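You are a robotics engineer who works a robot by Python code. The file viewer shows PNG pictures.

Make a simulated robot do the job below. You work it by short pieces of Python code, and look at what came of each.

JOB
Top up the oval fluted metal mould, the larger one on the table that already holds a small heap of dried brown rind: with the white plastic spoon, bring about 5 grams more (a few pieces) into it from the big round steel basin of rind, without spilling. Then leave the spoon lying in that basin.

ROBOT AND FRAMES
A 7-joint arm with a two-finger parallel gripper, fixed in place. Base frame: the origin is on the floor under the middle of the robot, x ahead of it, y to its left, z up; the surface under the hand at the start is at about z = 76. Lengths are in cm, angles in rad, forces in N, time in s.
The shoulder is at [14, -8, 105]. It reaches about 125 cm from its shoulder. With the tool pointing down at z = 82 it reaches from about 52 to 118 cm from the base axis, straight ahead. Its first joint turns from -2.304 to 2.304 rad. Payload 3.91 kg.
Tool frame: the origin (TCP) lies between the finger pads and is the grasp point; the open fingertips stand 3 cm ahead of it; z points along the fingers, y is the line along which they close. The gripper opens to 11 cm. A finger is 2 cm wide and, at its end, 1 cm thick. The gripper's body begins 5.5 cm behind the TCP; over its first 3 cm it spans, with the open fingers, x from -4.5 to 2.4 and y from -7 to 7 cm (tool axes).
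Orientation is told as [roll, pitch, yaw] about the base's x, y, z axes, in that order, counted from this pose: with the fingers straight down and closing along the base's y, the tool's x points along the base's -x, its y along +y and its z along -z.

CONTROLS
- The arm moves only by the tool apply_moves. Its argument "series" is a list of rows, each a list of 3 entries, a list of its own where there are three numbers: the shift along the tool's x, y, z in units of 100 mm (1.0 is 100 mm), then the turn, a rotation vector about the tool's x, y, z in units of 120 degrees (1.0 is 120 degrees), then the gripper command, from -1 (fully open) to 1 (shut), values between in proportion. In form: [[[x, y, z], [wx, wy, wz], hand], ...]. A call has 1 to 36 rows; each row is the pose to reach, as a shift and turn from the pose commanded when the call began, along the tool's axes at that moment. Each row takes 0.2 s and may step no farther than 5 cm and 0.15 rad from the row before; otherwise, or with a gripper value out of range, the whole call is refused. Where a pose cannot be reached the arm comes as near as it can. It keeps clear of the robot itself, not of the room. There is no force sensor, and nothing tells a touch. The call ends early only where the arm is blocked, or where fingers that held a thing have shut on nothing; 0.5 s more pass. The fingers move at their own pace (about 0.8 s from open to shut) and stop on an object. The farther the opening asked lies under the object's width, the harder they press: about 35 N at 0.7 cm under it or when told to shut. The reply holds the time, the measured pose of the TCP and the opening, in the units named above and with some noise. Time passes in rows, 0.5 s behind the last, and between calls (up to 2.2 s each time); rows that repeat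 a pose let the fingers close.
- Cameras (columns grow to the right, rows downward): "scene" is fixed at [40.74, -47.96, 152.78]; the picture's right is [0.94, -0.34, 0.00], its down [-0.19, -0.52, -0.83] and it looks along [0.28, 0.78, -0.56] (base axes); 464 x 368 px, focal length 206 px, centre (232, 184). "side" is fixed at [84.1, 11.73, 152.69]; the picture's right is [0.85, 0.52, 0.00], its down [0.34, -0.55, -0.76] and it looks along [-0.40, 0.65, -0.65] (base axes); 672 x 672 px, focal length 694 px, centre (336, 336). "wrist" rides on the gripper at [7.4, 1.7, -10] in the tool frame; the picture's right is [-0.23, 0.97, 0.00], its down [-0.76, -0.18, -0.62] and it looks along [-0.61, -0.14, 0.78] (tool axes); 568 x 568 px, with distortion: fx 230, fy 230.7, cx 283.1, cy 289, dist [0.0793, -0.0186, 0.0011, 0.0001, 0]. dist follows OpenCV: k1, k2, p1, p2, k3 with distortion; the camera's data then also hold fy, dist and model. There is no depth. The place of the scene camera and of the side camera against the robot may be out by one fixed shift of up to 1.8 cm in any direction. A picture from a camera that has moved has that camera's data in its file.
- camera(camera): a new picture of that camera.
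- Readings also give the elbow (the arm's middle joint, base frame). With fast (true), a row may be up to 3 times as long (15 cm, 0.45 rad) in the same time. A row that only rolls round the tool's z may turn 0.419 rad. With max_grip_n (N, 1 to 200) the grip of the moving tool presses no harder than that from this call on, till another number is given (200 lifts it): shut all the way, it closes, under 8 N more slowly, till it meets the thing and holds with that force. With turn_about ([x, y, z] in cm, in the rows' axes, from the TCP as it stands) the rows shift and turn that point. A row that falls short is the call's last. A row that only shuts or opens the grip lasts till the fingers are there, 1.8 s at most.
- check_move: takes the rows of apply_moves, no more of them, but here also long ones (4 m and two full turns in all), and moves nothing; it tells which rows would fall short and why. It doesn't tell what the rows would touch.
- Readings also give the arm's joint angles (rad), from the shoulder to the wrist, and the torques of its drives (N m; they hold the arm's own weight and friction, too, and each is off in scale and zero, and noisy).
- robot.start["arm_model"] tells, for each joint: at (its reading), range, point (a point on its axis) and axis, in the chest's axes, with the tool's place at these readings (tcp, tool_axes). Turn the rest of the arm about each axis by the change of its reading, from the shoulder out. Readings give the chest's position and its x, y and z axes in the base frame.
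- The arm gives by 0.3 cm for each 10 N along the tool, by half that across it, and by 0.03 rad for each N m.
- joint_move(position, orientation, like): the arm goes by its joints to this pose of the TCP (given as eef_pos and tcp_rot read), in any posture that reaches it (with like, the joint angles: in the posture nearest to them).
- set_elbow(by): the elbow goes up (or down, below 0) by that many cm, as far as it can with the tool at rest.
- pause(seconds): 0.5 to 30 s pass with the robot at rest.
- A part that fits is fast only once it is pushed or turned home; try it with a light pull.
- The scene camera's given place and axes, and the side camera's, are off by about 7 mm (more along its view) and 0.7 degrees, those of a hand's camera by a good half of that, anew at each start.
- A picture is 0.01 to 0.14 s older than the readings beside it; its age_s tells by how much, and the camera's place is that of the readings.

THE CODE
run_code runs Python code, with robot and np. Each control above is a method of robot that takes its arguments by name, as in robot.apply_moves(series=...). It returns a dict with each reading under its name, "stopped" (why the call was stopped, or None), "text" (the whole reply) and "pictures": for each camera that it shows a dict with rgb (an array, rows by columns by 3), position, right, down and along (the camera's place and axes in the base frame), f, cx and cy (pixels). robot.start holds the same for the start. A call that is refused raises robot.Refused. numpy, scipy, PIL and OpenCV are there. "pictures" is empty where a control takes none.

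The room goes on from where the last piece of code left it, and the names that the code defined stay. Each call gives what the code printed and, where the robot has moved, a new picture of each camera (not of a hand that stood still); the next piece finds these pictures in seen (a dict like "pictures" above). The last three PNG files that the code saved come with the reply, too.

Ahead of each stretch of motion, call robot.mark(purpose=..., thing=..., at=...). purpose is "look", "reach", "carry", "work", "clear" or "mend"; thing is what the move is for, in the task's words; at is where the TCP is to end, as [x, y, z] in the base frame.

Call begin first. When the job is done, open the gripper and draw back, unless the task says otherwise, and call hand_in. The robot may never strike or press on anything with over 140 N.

Request:
begin()

```text
The code runs in /workdir/runs/start0.
t: 0.0
eef_pos: [4.92, 73.67, 117.79]
tcp_rot: [0.0, 0.0, 0.001]
width: 11.03
joint angles: [-1.623, 0.572, 0.093, 1.283, -0.052, 1.288, 1.716]
joint torques: [1.31, -38.77, 5.28, -12.0, 0.54, -0.75, -0.07]
elbow: [11.88, 25.06, 147.68]
chest position: [13.97, -0.08, 104.98]
chest axes: [[1.0, 0.0004, 0.0], [-0.0004, 1.0, 0.0], [0.0, 0.0, 1.0]]
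at 0 s; pictures: scene, wrist, side
```

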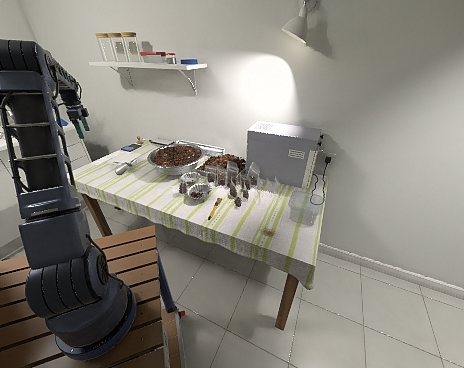

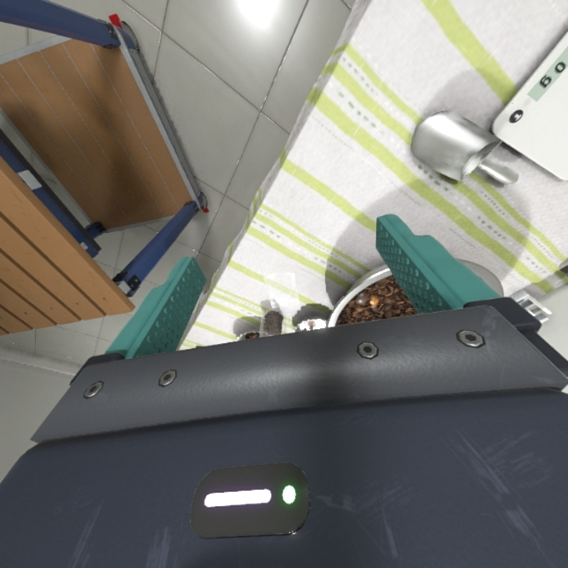

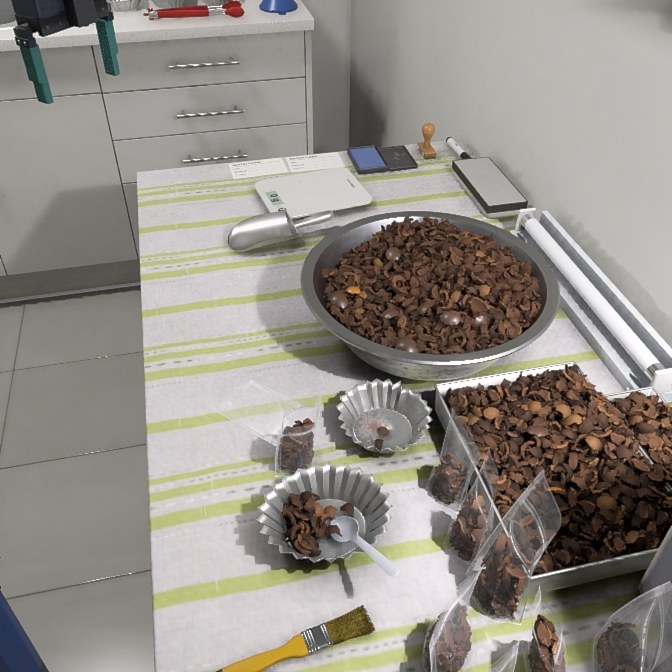

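```python
from PIL import Image
import cv2, json
S=robot.start
print(S.keys())
print(S['arm_model'])
for k,p in S['pictures'].items():
    print(k,{a:(b if a!='rgb' else b.shape) for a,b in p.items()})
    Image.fromarray(p['rgb']).save(f'{k}0.png')
def crop(p,box,s,name):
    im=Image.fromarray(p['rgb'] if isinstance(p,dict) else p).crop(box)
    im=im.resize((int(im.width*s),int(im.height*s)),Image.LANCZOS); im.save(name)
P=S['pictures']
crop(P['side'],(240,440,440,620),5,'a.png')
crop(P['side'],(290,190,580,400),4,'b.png')
crop(P['scene'],(130,125,270,235),7,'c.png')
```

```text
dict_keys(['stopped', 'text', 't', 'eef_pos', 'tcp_rot', 'width', 'joint angles', 'joint torques', 'elbow', 'chest position', 'chest axes', 'pictures', 'arm_model'])
{'at': [-1.62298, 0.57282, 0.09303, 1.28299, -0.05236, 1.28805, 1.71531], 'range': [[-2.25147, 2.25147], [-1.46608, 2.05949], [-2.56563, 2.56563], [0.03491, 2.56563], [-2.86234, 2.86234], [-2.00713, 2.00713], [-3.00197, 3.00197]], 'point': [[0.0, -8.0, -16.98], [0.0, -8.0, 0.02], [-0.46, 0.78, 13.65], [-2.14, 24.97, 43.06], [-4.3, 41.41, 42.88], [-9.01, 73.67, 33.41], [-9.01, 73.67, 26.41]], 'axis': [[0.0, 0.0, -1.0], [-0.9986, -0.0521, 0.0], [-0.0282, 0.5413, 0.8404], [-0.9903, -0.1298, 0.0503], [-0.1387, 0.9502, -0.279], [-0.9895, -0.1445, 0.0], [0.0, 0.0001, -1.0]], 'slides': [False, False, False, False, False, False, False], 'tcp': [-9.01, 73.67, 12.91], 'tool_axes': [[-1.0, -0.0005, 0.0], [-0.0005, 1.0, 0.0001], [0.0, 0.0001, -1.0]]}
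scene {'position': array([ 40.74, -47.96, 152.78]), 'right': array([ 0.9403, -0.3404,  0.    ]), 'down': array([-0.1895, -0.5233, -0.8308]), 'along': array([ 0.2828,  0.7812, -0.5565]), 'f': 206.0, 'cx': 232.0, 'cy': 184.0, 'age_s': 0.08, 'rgb': (368, 464, 3)}
wrist {'position': array([ -2.47,  75.47, 127.99]), 'right': array([2.264e-01, 9.740e-01, 8.000e-04]), 'down': array([ 0.7612, -0.1774,  0.6239]), 'along': array([ 0.6078, -0.1406, -0.7816]), 'f': 230.0, 'cx': 283.1, 'cy': 289.0, 'fy': 230.7, 'dist': array([ 0.0793, -0.0186,  0.0011,  0.0001,  0.    ]), 'model': 'radial', 'age_s': 0.089, 'rgb': (568, 568, 3)}
side {'position': array([ 84.1 ,  11.73, 152.69]), 'right': array([0.8539, 0.5205, 0.    ]), 'down': array([ 0.3375, -0.5537, -0.7613]), 'along': array([-0.3962,  0.65  , -0.6484]), 'f': 693.8, 'cx': 336.0, 'cy': 336.0, 'age_s': 0.07, 'rgb': (672, 672, 3)}
at 0 s; pictures: a.png, b.png, c.png
```

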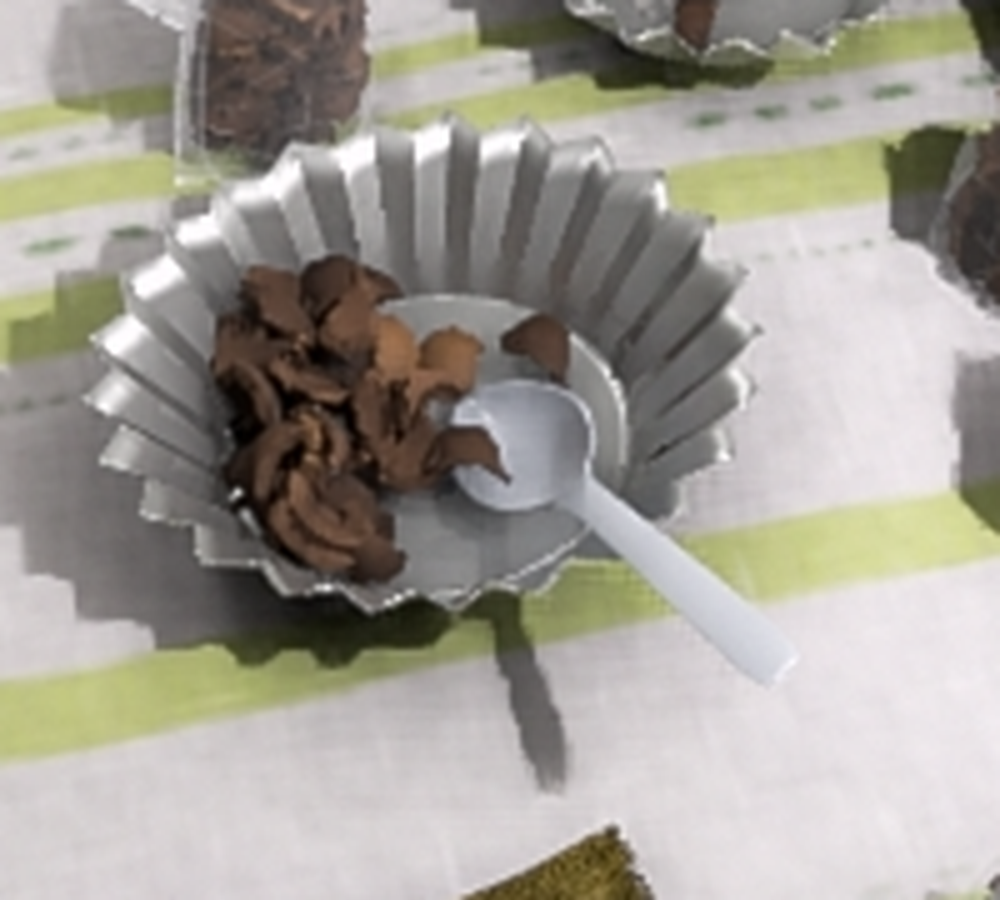

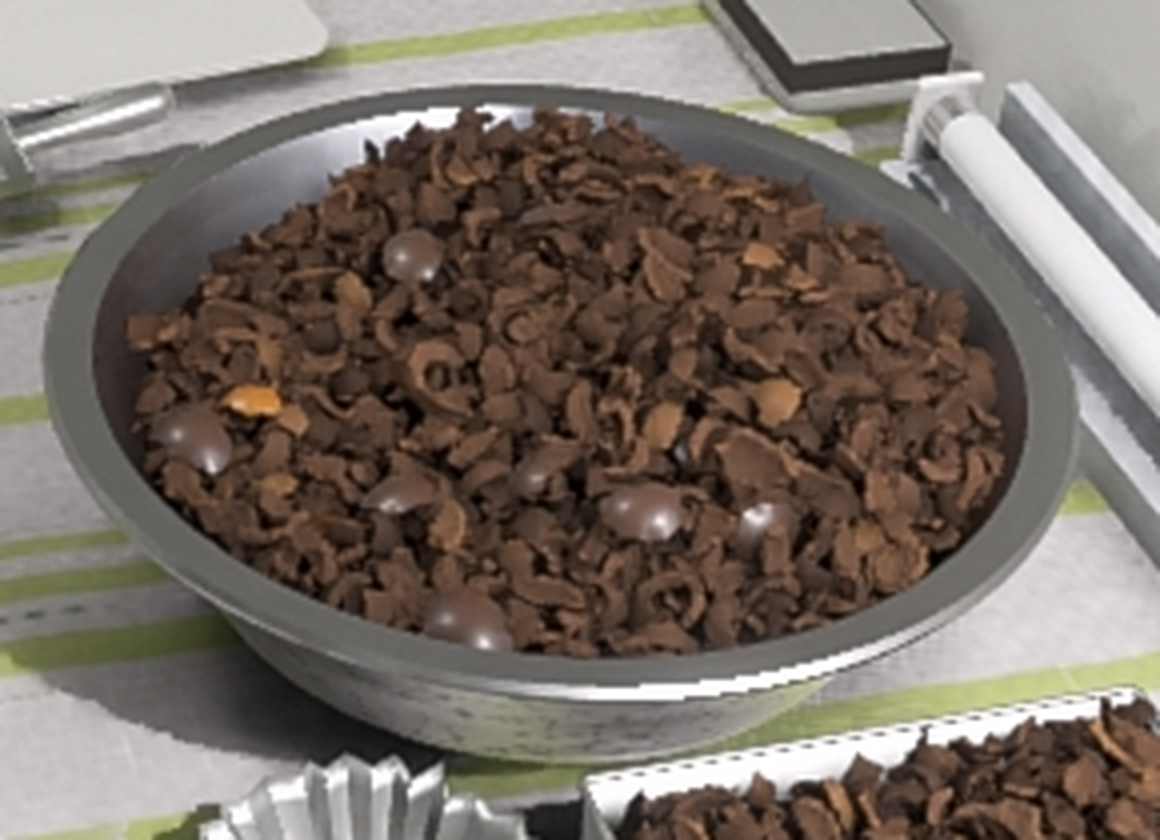

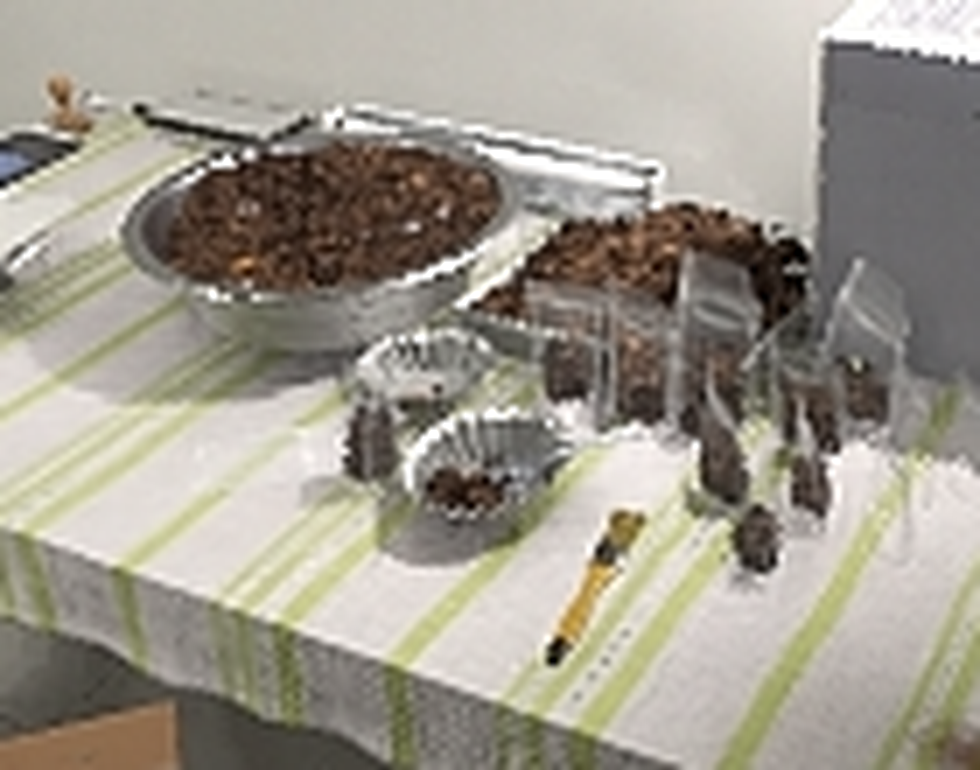

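```python
from scipy.spatial.transform import Rotation as Rot
from scipy.optimize import least_squares
np.set_printoptions(precision=2,suppress=True)
def Kof(p): return np.array([[p['f'],0,p['cx']],[0,p.get('fy',p['f']),p['cy']],[0,0,1.]])
def Rof(p): return np.array([p['right'],p['down'],p['along']])
def ray(p,uv):
    x=cv2.undistortPointsIter(np.array([[uv]],float),Kof(p),np.array(p.get('dist',np.zeros(5)),float),None,None,(3,50,1e-9))[0,0] if hasattr(cv2,'undistortPointsIter') else cv2.undistortPoints(np.array([[uv]],float),Kof(p),np.array(p.get('dist',np.zeros(5)),float))[0,0]
    d=Rof(p).T@np.array([x[0],x[1],1]); return np.array(p['position'],float),d/np.linalg.norm(d)
def atz(p,uv,z):
    o,d=ray(p,uv); return o+d*(z-o[2])/d[2]
def proj(p,X):
    X=np.atleast_2d(np.array(X,float)); c=(X-p['position'])@Rof(p).T
    return cv2.projectPoints(c,np.zeros(3),np.zeros(3),Kof(p),np.array(p.get('dist',np.zeros(5)),float))[0][:,0].squeeze()
def tri(obs):
    A=np.zeros((3,3));b=np.zeros(3);rs=[ray(*o) for o in obs]
    for o,d in rs:
        M=np.eye(3)-np.outer(d,d);A+=M;b+=M@o
    X=np.linalg.solve(A,b)
    return X,np.array([np.linalg.norm(np.cross(X-o,d)) for o,d in rs])
sd,sc,wr=P['side'],P['scene'],P['wrist']
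A=lambda x,y:(240+x/5-.5,440+y/5-.5)
B=lambda x,y:(290+x/4-.5,190+y/4-.5)
C=lambda x,y:(130+x/7-.5,125+y/7-.5)
print('orange',tri([(sd,B(252,402)),(sc,C(241,265))]),tri([(sd,B(252,402)),(wr,(375,301))]))
print('brush ferrule',tri([(sd,(316,638)),(sc,C(606,550))]))
print('stamp top',tri([(sd,(428,128)),(sc,C(60,88))]))
print('scoop end',tri([(sd,(331,214)),(wr,(516,179))]))
print('bowl',atz(sd,A(522,445),77.5))
for z in (80,82,84,86): print('end',z,atz(sd,A(785,670),z),(proj(sc,atz(sd,A(785,670),z))+.5-[130,125])*7)
for n,uv in dict(l=A(90,380),r=A(760,350),t=A(450,115),b=A(420,610)).items(): print(n,atz(sd,uv,81))
for n,uv in dict(l=B(45,360),r=B(1080,400),t=B(530,85),b=B(640,700)).items(): print(n,atz(sd,uv,86))
for uv in [(295,470),(384,430),(450,500),(470,555),(500,610),(450,670)]: print(uv,atz(sd,uv,76))
crop(wr,(220,240,440,360),5,'a.png')
crop(sd,(200,360,600,672),3,'b.png')
```

```text
orange (array([39.33, 90.56, 84.74]), array([0.48, 0.48])) (array([39.54, 89.2 , 85.77]), array([0.55, 0.55]))
brush ferrule (array([63.36, 41.63, 78.13]), array([0.12, 0.12]))
stamp top (array([ 20.26, 159.28,  81.64]), array([0.97, 0.97]))
scoop end (array([ 19.49, 115.04,  80.47]), array([0.65, 0.65]))
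bowl [58.49 55.67 77.5 ]
end 80 [67.61 52.18 80.  ] [616.8 450.4]
end 82 [68.06 51.07 82.  ] [624.64 437.41]
end 84 [68.52 49.95 84.  ] [632.7  424.02]
end 86 [68.97 48.84 86.  ] [641.02 410.23]
l [49.71 49.71 81.  ]
r [63.29 59.01 81.  ]
t [52.89 61.29 81.  ]
b [59.94 48.59 81.  ]
l [30.98 87.77 86.  ]
r [ 68.05 107.16  86.  ]
t [ 38.25 118.03  86.  ]
b [60.29 81.63 86.  ]
(295, 470) [47.32 61.12 76.  ]
(384, 430) [54.36 74.08 76.  ]
(450, 500) [67.8  67.71 76.  ]
(470, 555) [73.34 61.41 76.  ]
(500, 610) [79.17 56.53 76.  ]
(450, 670) [77.04 47.17 76.  ]
at 0 s; pictures: a.png, b.png
```

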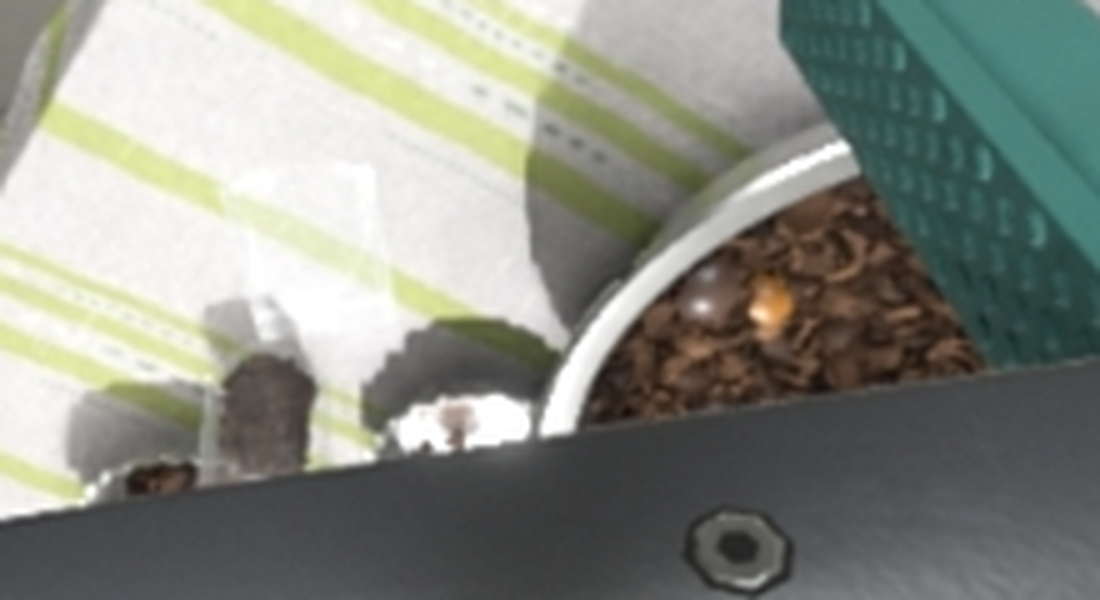

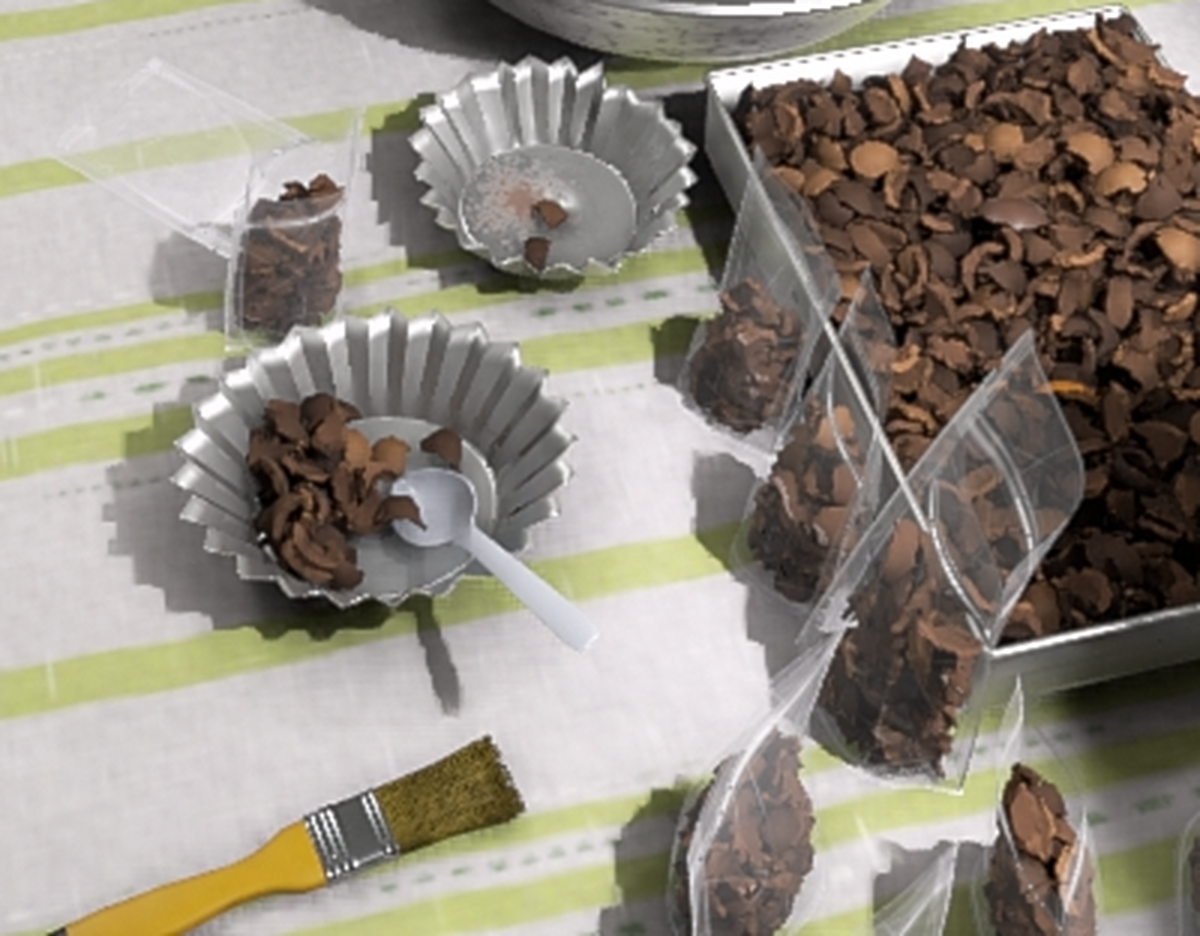

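```python
def avg(cam,n=8):
    ps=[robot.camera(camera=cam)['pictures'][cam] for _ in range(n)]
    p=dict(ps[-1]); p['rgb']=np.mean([q['rgb'].astype(float) for q in ps],0).round().astype(np.uint8)
    for k in ('position','right','down','along'): p[k]=np.mean([q[k] for q in ps],0)
    return p
sc=avg('scene');sd=avg('side'); sd0=sd
D=lambda x,y:(200+x/3-.5,360+y/3-.5)
for n,a,b in [('bag3 top r',D(1030,335),C(752,272)),('bag3 top l',D(800,635),C(690,252)),('bag1 l',D(757,150),C(528,283)),('bag2',D(985,635),C(675,305)),('bag4',D(835,640),C(715,360))]:
    print(n,tri([(sd,a),(sc,b)]))
print(proj(sd,[[4.92,67.67,114.79],[4.92,79.67,114.79]]),proj(sc,[[4.92,67.67,114.79],[4.92,79.67,114.79]]))
crop(sd,(0,0,160,130),6,'a.png')
crop(sc,(170,150,290,230),10,'c.png')
rim=[B(*q) for q in [(45,360),(80,245),(200,152),(350,103),(530,83),(700,107),(850,158),(980,235),(1060,330),(1080,420),(1040,530),(900,635),(760,685),(640,697),(450,675),(300,630),(160,555),(75,460)]]
pts=np.array([atz(sd,u,86) for u in rim])
r=least_squares(lambda x:np.hypot(*(pts[:,:2]-x[:2]).T)-x[2],[50,100,20]);print(r.x,r.fun)
print(robot.camera(camera='side')['text'])
```

```text
bag3 top r (array([80.59, 60.26, 93.48]), array([3.16, 3.16]))
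bag3 top l (array([74.93, 46.23, 99.8 ]), array([2.49, 2.49]))
bag1 l (array([64.8 , 72.35, 87.11]), array([0.37, 0.37]))
bag2 (array([78.07, 57.11, 88.43]), array([3.39, 3.39]))
bag4 (array([76.62, 52.32, 87.45]), array([0.21, 0.21]))
[[ 46.66 119.2 ]
 [112.49  90.04]] [[ 83.53 138.96]
 [ 88.5  131.09]]
[48.42 99.5  21.05] [-0.03  0.15 -0.01 -0.15  0.28 -0.05 -0.19  0.02  0.1  -0.02 -0.11 -0.13
  0.25  0.25 -0.11 -0.18 -0.01 -0.06]
taken
at 0 s; pictures: a.png, c.png
```

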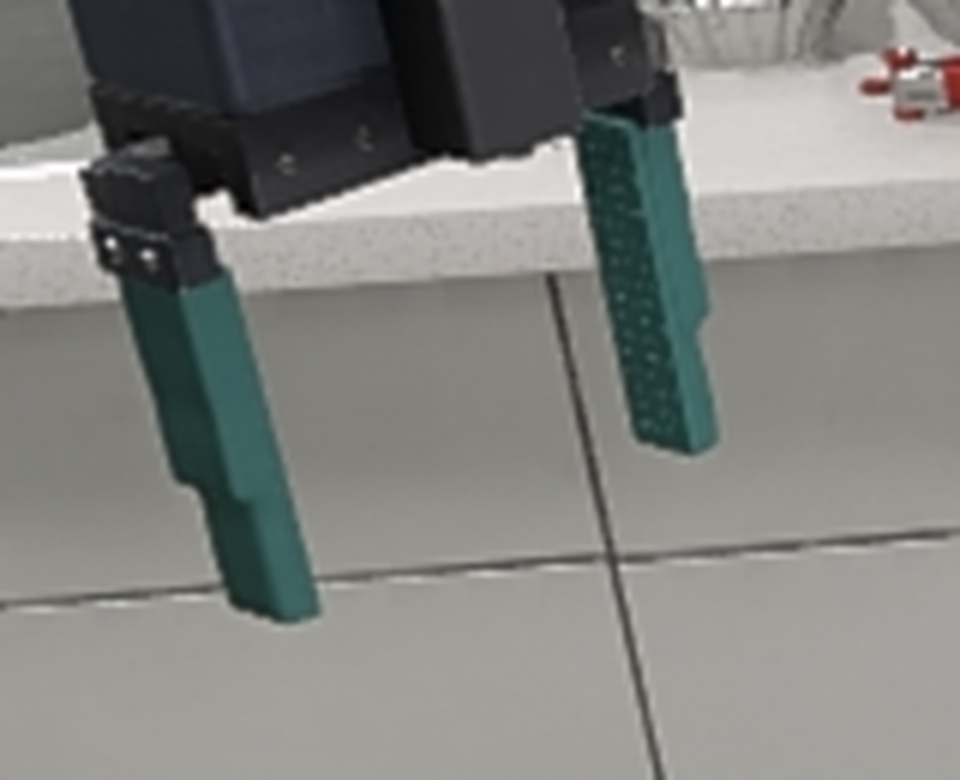

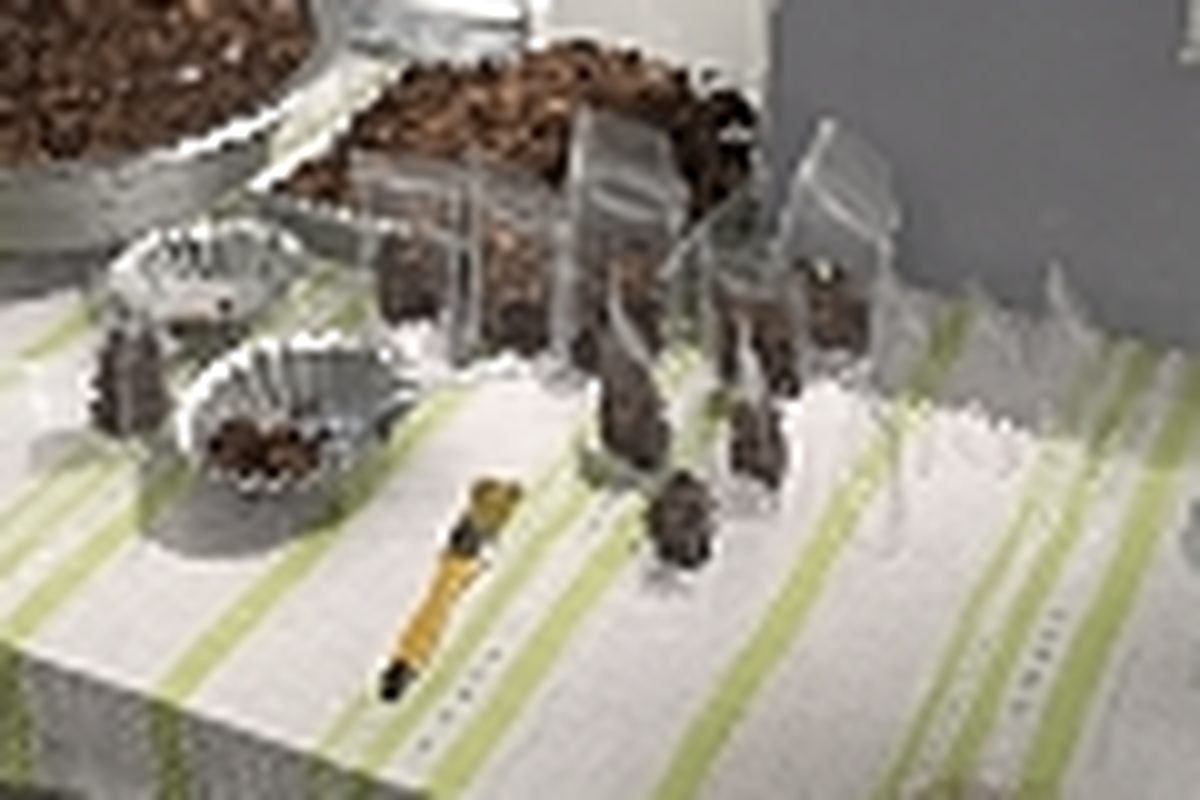

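```python
from scipy.spatial.transform import Slerp, RotationSpline
from scipy.interpolate import PchipInterpolator
R0=np.diag([-1.,1,-1])
def Rrpy(r): return Rot.from_euler('xyz',r).as_matrix()@R0
def Ryp(yaw,pitch=0,roll=0): return Rrpy(np.radians([roll,pitch,yaw]))
cmd={'p':np.array([4.94,73.65,117.85]),'R':Rrpy([0,0,0.0005]),'g':-1.}
gw=lambda w:1-2*w/11.
def rows_of(poses):
    out=[]
    for p,R,g in poses:
        out.append([list(map(float,cmd['R'].T@(p-cmd['p'])/10)),list(map(float,Rot.from_matrix(cmd['R'].T@R).as_rotvec()/np.radians(120))),float(np.clip(g,-1,1))])
    return out
def line(p,R,g=None,n=10,ease=True,start=None):
    s0=start or (cmd['p'],cmd['R'],cmd['g'])
    g=s0[2] if g is None else g; p=np.array(p,float)
    sl=Slerp([0,1],Rot.from_matrix([s0[1],R])); out=[]
    for i in range(1,n+1):
        t=i/n; s=t*t*(3-2*t) if ease else t
        out.append((s0[0]+(p-s0[0])*s,sl(s).as_matrix(),s0[2]+(g-s0[2])*s))
    return out
log=[]
def go(poses,**kw):
    r=robot.apply_moves(series=rows_of(poses),**kw)
    cmd['p'],cmd['R'],cmd['g']=poses[-1]
    log.append(r); print(r['text']); print('stopped',r['stopped'],'err',np.array(r['eef_pos'])-cmd['p'],np.degrees(Rot.from_matrix(Rrpy(r['tcp_rot'])@cmd['R'].T).as_rotvec()))
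    return r
def chk(poses):
    print(robot.check_move(series=rows_of(poses))['text'])
ps=line([55,55,101],Ryp(-28),gw(4),n=20)
chk(ps+[(np.array([66,51,85.]),Ryp(-28),0)])
robot.mark(purpose='reach',thing='white plastic spoon',at=[55,55,101])
r=go(ps)
w1=avg('wrist',4); s1=avg('side',4); c1=dict(cmd)
```

```text
every row is in reach
t: 4.5
eef_pos: [55.01, 55.09, 100.92]
tcp_rot: [-0.003, 0.006, -0.489]
width: 4.01
joint angles: [-1.052, 0.571, -0.082, 1.651, 0.059, 0.923, 1.435]
joint torques: [1.7, -35.45, 0.62, -9.36, 0.59, -0.38, 0.05]
elbow: [30.59, 20.54, 148.01]
joints allow a turn about the tool's z of: [2.269, -5.236]
chest position: [13.98, -0.08, 104.98]
chest axes: [[1.0, 0.0004, -0.0001], [-0.0004, 1.0, 0.0], [0.0001, 0.0, 1.0]]
stopped None err [ 0.01  0.09 -0.08] [ 0.01  0.38 -0.02]
at 4 s; pictures: scene, wrist, side
```

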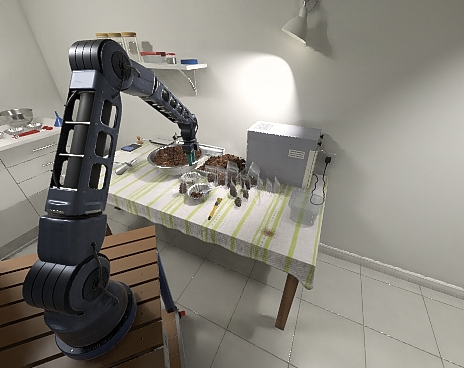

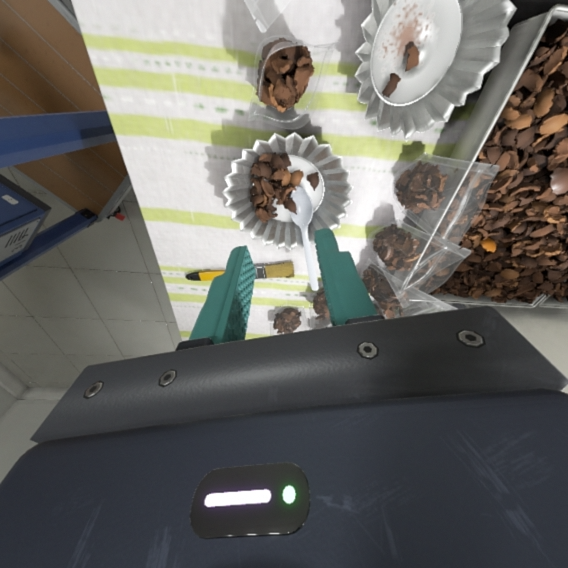

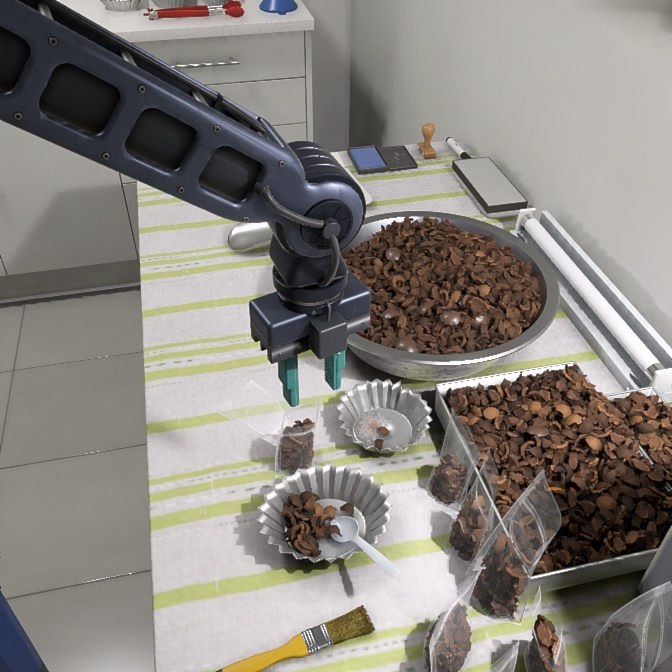

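```python
crop(w1,(210,120,370,310),6,'a.png')
crop(s1,(260,340,360,420),10,'b.png')
def T(c,x): return c['p']+np.atleast_2d(x)@c['R'].T
def meas(r): return {'p':np.array(r['eef_pos']),'R':Rrpy(r['tcp_rot'])}
m1=meas(r)
tips=lambda w:[[x,s*(w/2+y),3] for s in(-1,1) for x in (-1,1) for y in (0,1)]
print(tips(4))
print((proj(s1,T(m1,tips(4)))+.5-[260,340])*10)
print((proj(w1,T(m1,tips(4)))+.5-[210,120])*6)
```

```text
[[-1, -2.0, 3], [-1, -3.0, 3], [1, -2.0, 3], [1, -3.0, 3], [-1, 2.0, 3], [-1, 3.0, 3], [1, 2.0, 3], [1, 3.0, 3]]
[[435.97 818.76]
 [352.89 854.29]
 [347.58 700.01]
 [265.48 734.3 ]
 [759.71 680.32]
 [838.56 646.6 ]
 [667.61 566.33]
 [745.6  533.76]]
[[286.15 917.75]
 [202.73 933.97]
 [229.71 764.08]
 [139.55 782.92]
 [634.22 849.39]
 [725.91 831.2 ]
 [606.73 683.27]
 [706.41 661.37]]
at 4 s; pictures: a.png, b.png
```

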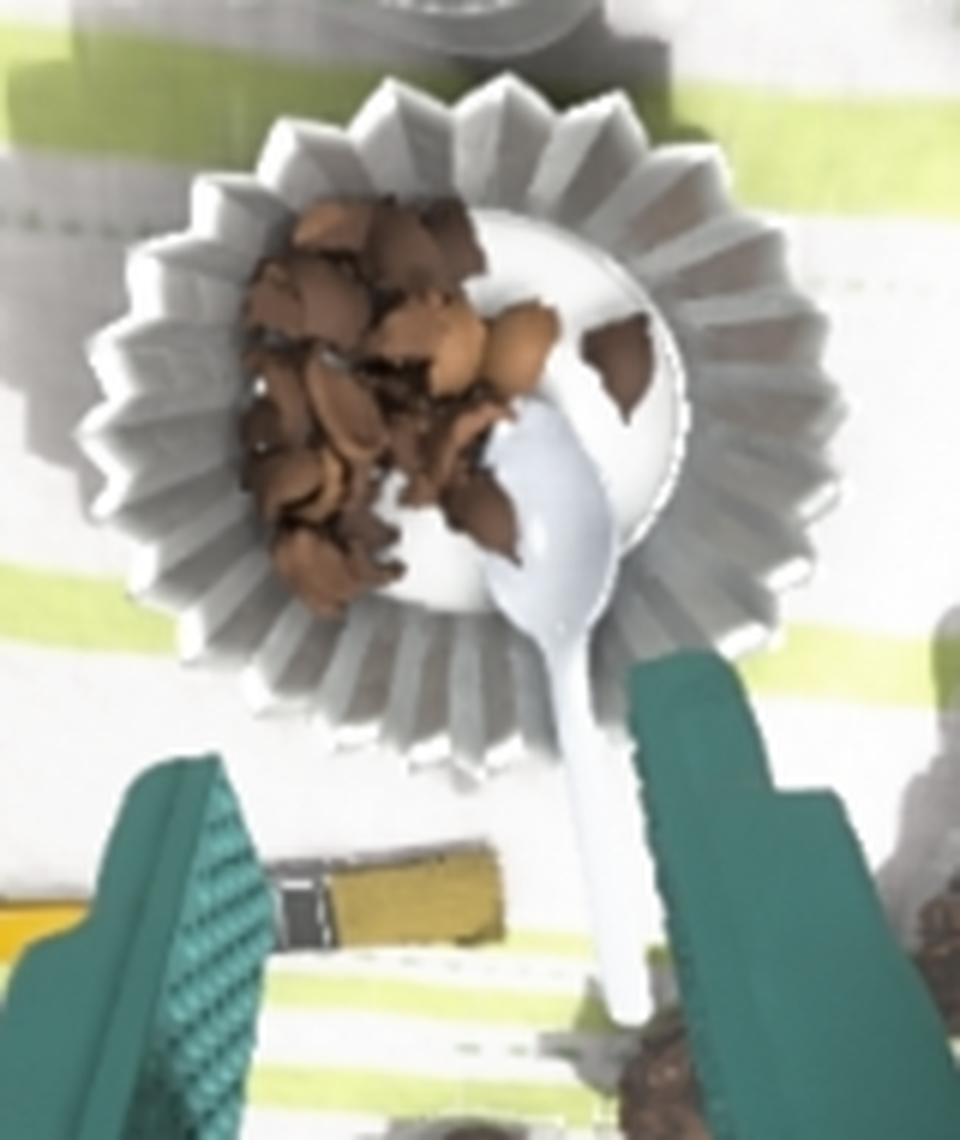

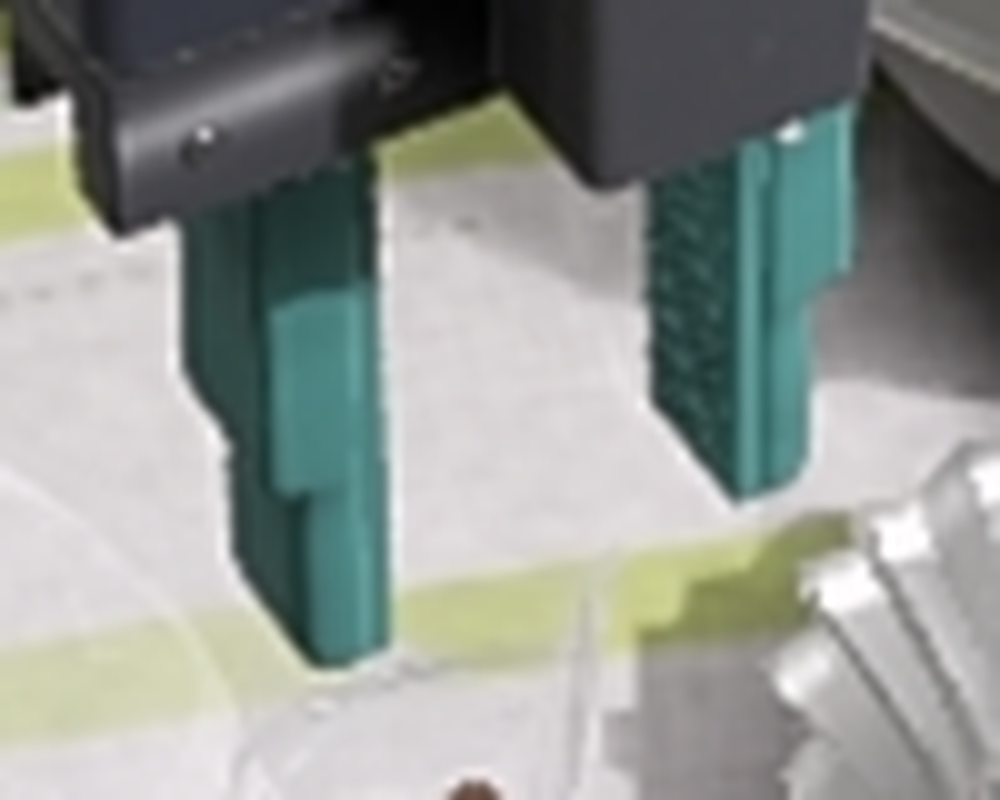

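```python
def cr(x0,y0,s): return lambda x,y:(x0+x/s-.5,y0+y/s-.5)
m0={'p':np.array(S['eef_pos']),'R':Rrpy(S['tcp_rot'])}
E=cr(0,0,6);F=cr(260,340,10);G=cr(210,120,6)
def corr(p,x):
    q=dict(p);R=Rof(p); q['position']=p['position']+R.T@x[:3]
    R2=Rot.from_rotvec(x[3:6]).as_matrix()@R; q['right'],q['down'],q['along']=R2; return q
known=[('s',sd,T(m0,a)[0],b) for a,b in [([-1,-5.5,3],E(322,614)),([-1,5.5,3],E(692,457)),([1,5.5,3],E(634,438))]]
known+=[('s',sd,T(m1,a)[0],b) for a,b in [([-1,-2,3],F(390,648)),([-1,2,3],F(738,503)),([1,2,3],F(652,402))]]
known+=[('w',w1,T(m1,a)[0],b) for a,b in [([1,-2,3],G(219,753)),([-1,-2,3],G(275,900)),([1,2,3],G(628,665))]]
known+=[('w',wr,T(m0,a)[0],b) for a,b in [([1,-5.5,3],(192,256)),([-1,-5.5,3],(207,280)),([1,5.5,3],(377,217)),([-1,5.5,3],(376,248))]]
com={'dark':[('w',w1,G(627,420)),('s',sd,A(562,380))],
'onspoon':[('w',w1,G(519,565)),('s',sd,A(510,482))],
'end':[('w',w1,G(632,1022)),('s',sd,A(785,672))],
'neck':[('w',w1,G(565,645)),('s',sd,A(578,492))],
'br1':[('w',w1,G(495,850)),('s',sd,D(487,737))],
'br2':[('w',w1,G(503,938)),('s',sd,D(525,808))],
'or':[('w',w1,(489,245)),('s',sd,D(1068,388))],
'sm1':[('w',w1,(411,55)),('s',sd,D(550,212))],
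'sm2':[('w',w1,(391,85)),('s',sd,D(537,252))],
'orange':[('w',wr,(373.5,300.5)),('s',sd,B(252,402))],
'scoop':[('w',wr,(516,179)),('s',sd,(331,214))]}
def fit():
    def res(x):
        X={'s':x[:6],'w':x[6:]}; o=[]
        for k,p,Q,uv in known: o+=list((proj(corr(p,X[k]),Q)-uv)/(1.5 if k=='s' else 2.5))
        for n,ob in com.items():
            oo=[(corr(p,X[k]),uv) for k,p,uv in ob]; Q=tri(oo)[0]
            for p,uv in oo:o+=list(proj(p,Q)-uv)
        return np.r_[o,x[:3]/1.3,x[3:6]/.01,x[6:9]/.3,x[9:]/.006]
    r=least_squares(res,np.zeros(12),loss='soft_l1',x_scale=[1]*3+[.01]*3+[1]*3+[.01]*3);print(r.x[:3],np.degrees(r.x[3:6]),r.x[6:9],np.degrees(r.x[9:]),np.abs(r.fun).max(),r.fun.std());return {'s':r.x[:6],'w':r.x[6:]}
CX=fit()
cs=lambda p:corr(p,CX['s']); cw=lambda p:corr(p,CX['w'])
def show():
    for n,ob in com.items(): print(n,*tri([(corr(p,CX[k]),uv) for k,p,uv in ob]))
show()
print('tip',tri([(cw(w1),G(525,398)),(cs(sd),A(468,398))]))
```

```text
[0.44 1.83 0.68] [0.08 0.2  0.32] [-0.09  0.01  0.62] [ 0.06 -0.17  0.24] 2.0567776603101633 0.4628456220985567
dark [59.37 56.79 76.58] [0.06 0.06]
onspoon [60.08 53.02 77.48] [0.03 0.03]
end [69.39 48.99 82.97] [0. 0.]
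neck [61.98 52.93 78.68] [0.02 0.02]
br1 [66.39 47.13 76.38] [0.03 0.03]
br2 [68.95 45.41 76.42] [0.02 0.02]
or [80.16 70.82 80.64] [0.08 0.08]
sm1 [55.66 71.5  76.42] [0.03 0.03]
sm2 [56.39 69.04 76.46] [0.03 0.03]
orange [40.22 88.76 84.24] [0.06 0.06]
scoop [ 19.79 115.06  78.75] [0.09 0.09]
tip (array([57.52, 55.26, 76.27]), array([0.06, 0.06]))
at 4 s; pictures: none, as the robot has not moved
```

```python
robot.mark(purpose='reach',thing='white plastic spoon',at=[67.7,49.9,89])
def spl(way,ns,ease=True):
    # way: list of (p,R,g); ns: rows per segment; smooth through the waypoints
    W=[(cmd['p'],cmd['R'],cmd['g'])]+[(np.array(p,float),R,cmd['g'] if g is None else g) for p,R,g in way]
    t=np.r_[0,np.cumsum(ns)].astype(float)
    Y=np.array([np.r_[p,Rot.from_matrix(R@R0).as_euler('xyz'),g] for p,R,g in W]); Y[:,3:6]=np.unwrap(Y[:,3:6],axis=0)
    f=PchipInterpolator(np.r_[-1,t,t[-1]+1],np.vstack([Y[0],Y,Y[-1]]))
    return [(y[:3],Rrpy(y[3:6]),y[6]) for y in f(np.arange(1,t[-1]+1))]
r=go(spl([([65,51,95],Ryp(-28),gw(3.6)),([67.7,49.9,89],Ryp(-28),gw(3.4))],[6,5]))
w2=avg('wrist',4); s2=avg('side',4); m2=meas(r)
crop(w2,(190,60,370,300),5,'a.png');crop(s2,(300,460,460,620),6,'b.png')
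```

```text
t: 7.0
eef_pos: [67.57, 49.99, 88.96]
tcp_rot: [-0.003, -0.002, -0.49]
width: 3.41
joint angles: [-0.883, 0.757, -0.084, 1.593, 0.075, 0.796, 1.258]
joint torques: [0.39, -40.19, 0.96, -7.31, 0.3, -0.68, -0.1]
elbow: [39.85, 23.19, 141.34]
joints allow a turn about the tool's z of: [2.443, -5.061]
chest position: [13.97, -0.08, 104.98]
chest axes: [[1.0, 0.0004, 0.0], [-0.0004, 1.0, 0.0], [0.0, 0.0, 1.0]]
stopped None err [-0.13  0.09 -0.04] [-0.21 -0.02 -0.08]
at 7 s; pictures: scene, wrist, side, a.png, b.png
```

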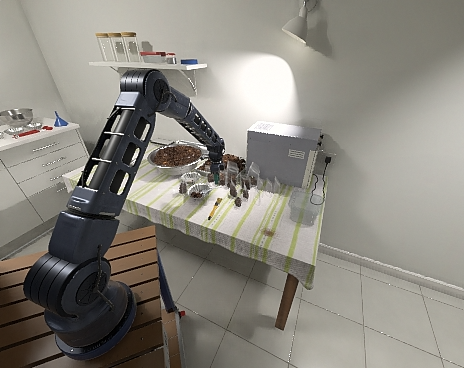

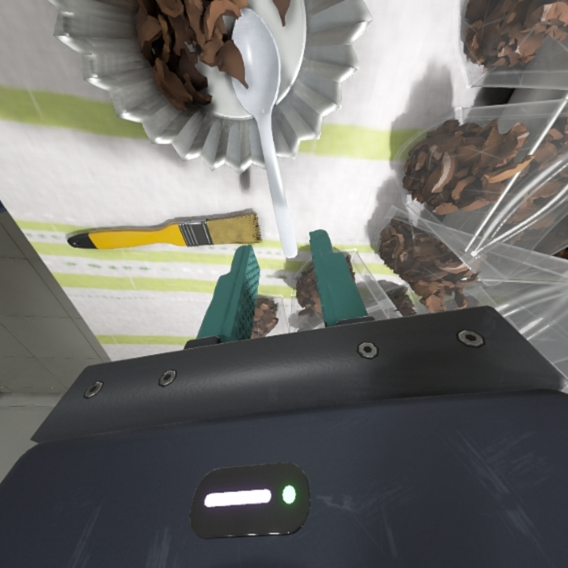

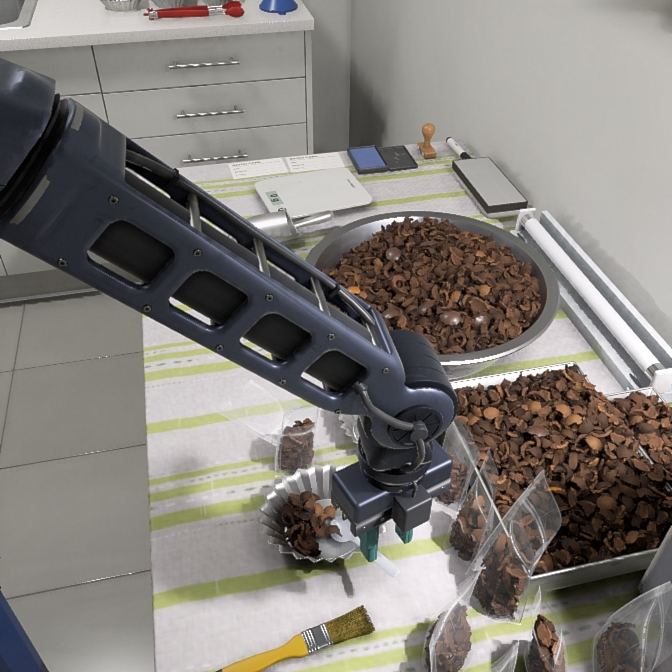

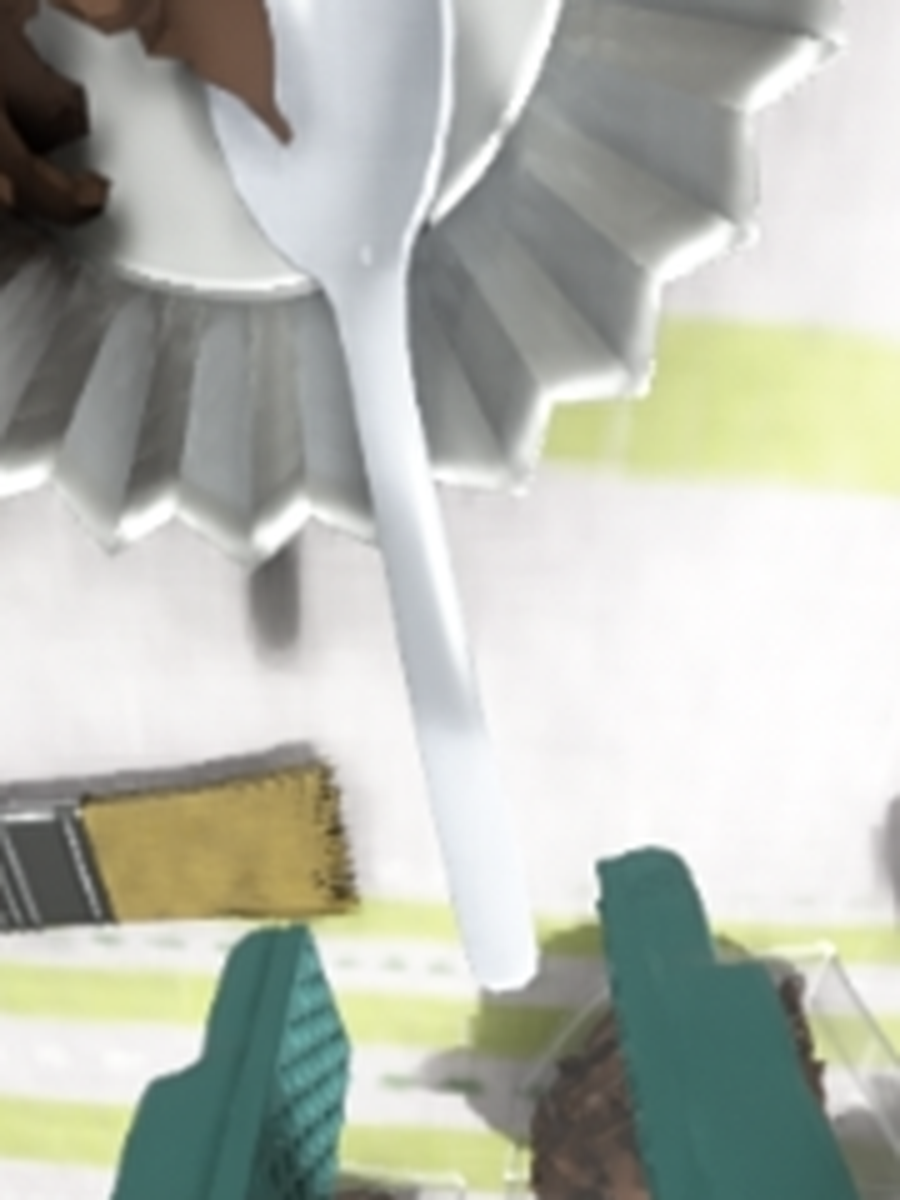

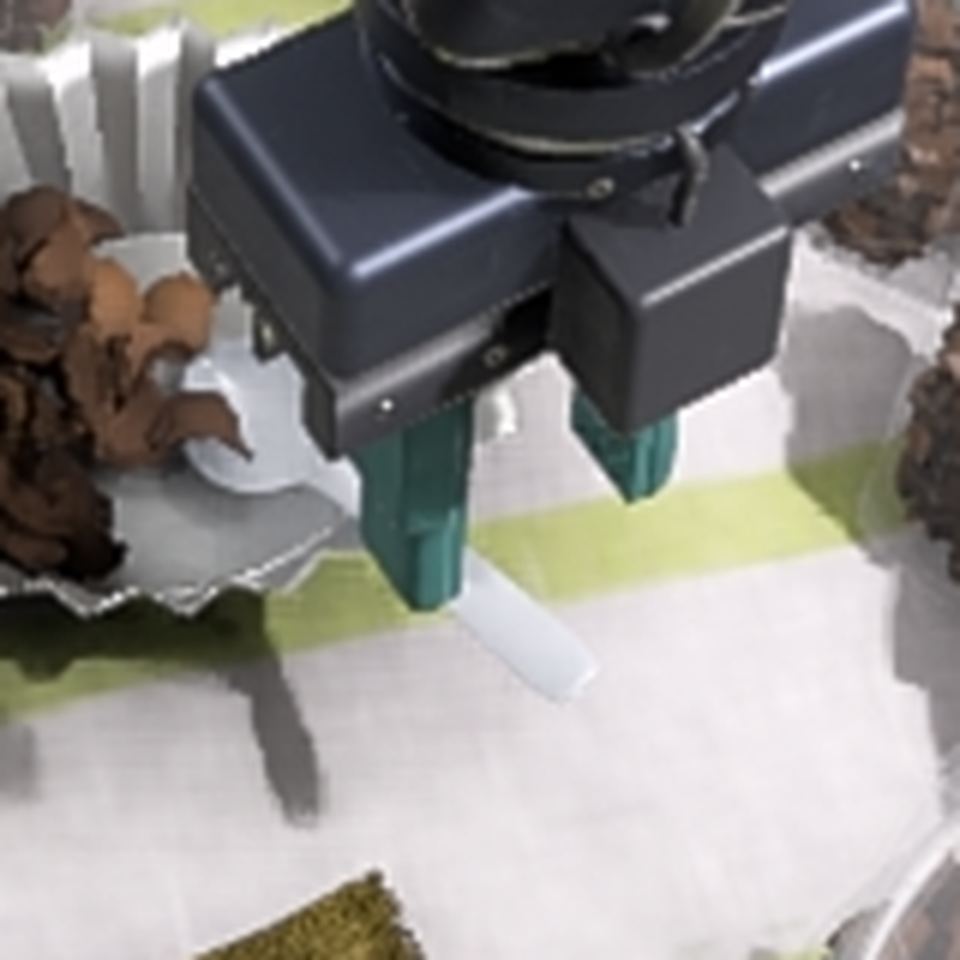

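```python
H=cr(190,60,5);I=cr(300,460,6)
known+=[('s',sd,T(m2,a)[0],b) for a,b in [([-1,-1.7,3],I(461,598)),([-1,1.7,3],I(632,503))]]
known+=[('w',w2,T(m2,a)[0],b) for a,b in [([1,-1.7,3],H(305,924)),([-1,-1.7,3],H(351,1046)),([1,1.7,3],H(597,860))]]
com['end'].append(('w',w2,H(507,986)));com['onspoon'].append(('w',w2,H(289,145)));com['br1'].append(('w',w2,H(333,762)));com['br2'].append(('w',w2,H(357,905)))
com['neck'].append(('w',w2,H(367,280)))
CX=fit();show()
for n in('end','neck'):
    Q=tri([(corr(p,CX[k]),uv) for k,p,uv in com[n]])[0]; print(n,(Q-m2['p'])@m2['R'])
for uv,z in [(H(447,880),82.2),(H(521,865),82.2),(H(385,560),80.3),(H(446,550),80.3)]:
    print((atz(cw(w2),uv,z)-m2['p'])@m2['R'])
crop(w2,(120,0,330,130),6,'a.png')
```

```text
[0.14 1.78 0.31] [ 0.08 -0.08  0.54] [-0.17  0.01  0.39] [ 0.1  -0.47  0.1 ] 1.6519572878754616 0.5737344358545824
dark [59.5  56.95 76.41] [0.02 0.02]
onspoon [60.25 53.14 77.33] [0.04 0.03 0.06]
end [69.6  49.06 82.95] [0.05 0.02 0.06]
neck [62.08 53.05 78.56] [0.04 0.08 0.07]
br1 [66.65 47.23 76.26] [0.06 0.07 0.14]
br2 [69.18 45.49 76.33] [0.08 0.02 0.06]
or [80.45 71.11 80.64] [0.06 0.06]
sm1 [55.75 71.87 76.14] [0.06 0.06]
sm2 [56.49 69.37 76.2 ] [0. 0.]
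orange [40.36 89.03 84.29] [0.01 0.01]
scoop [ 19.85 115.6   78.71] [0.16 0.16]
end [-2.22  0.15  6.01]
neck [ 6.3   0.15 10.38]
[-0.68 -0.41  6.76]
[-0.69  0.75  6.76]
[ 3.4  -0.36  8.65]
[3.33 0.52 8.65]
at 7 s; pictures: a.png
```

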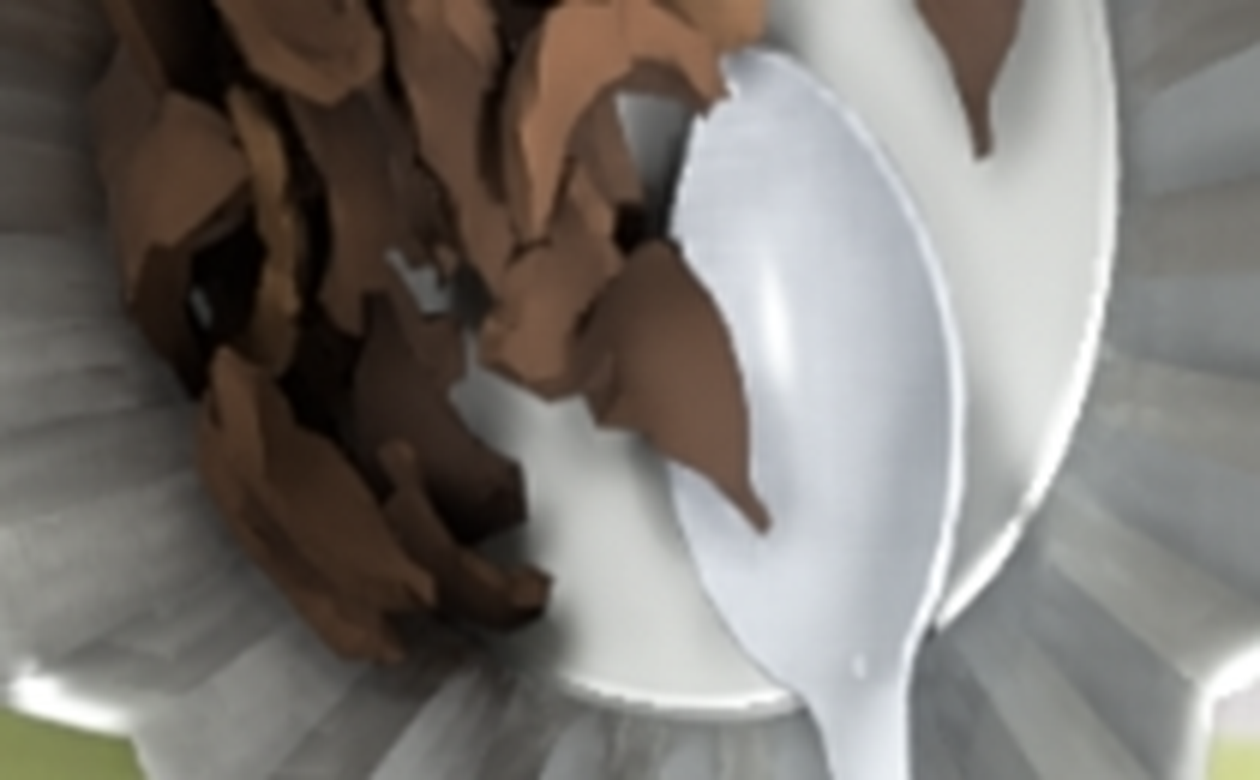

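```python
pg=T(m2,[-0.4,0.15,4.85])[0]; print(pg)
robot.mark(purpose='reach',thing='white plastic spoon',at=list(map(float,pg)))
ps=line(pg,Ryp(-28),gw(2.6),n=6)
ps+=[(pg,Ryp(-28),1.0)]
r=go(ps,max_grip_n=30)
w3=avg('wrist',4); s3=avg('side',4); m3=meas(r)
crop(w3,(170,0,370,300),4,'a.png')
```

```text
[68.   49.92 84.11]
t: 9.7
eef_pos: [68.14, 49.97, 84.16]
tcp_rot: [-0.003, -0.002, -0.49]
width: 1.05
joint angles: [-0.876, 0.82, -0.08, 1.587, 0.08, 0.742, 1.251]
joint torques: [1.98, -41.55, 2.0, -8.1, 0.23, -0.67, 0.17]
elbow: [41.55, 24.4, 138.5]
joints allow a turn about the tool's z of: [2.443, -5.061]
chest position: [13.98, -0.08, 104.98]
chest axes: [[1.0, 0.0004, -0.0001], [-0.0004, 1.0, 0.0], [0.0001, 0.0, 1.0]]
stopped None err [0.14 0.05 0.05] [-0.21 -0.02 -0.08]
at 10 s; pictures: scene, wrist, side, a.png
```

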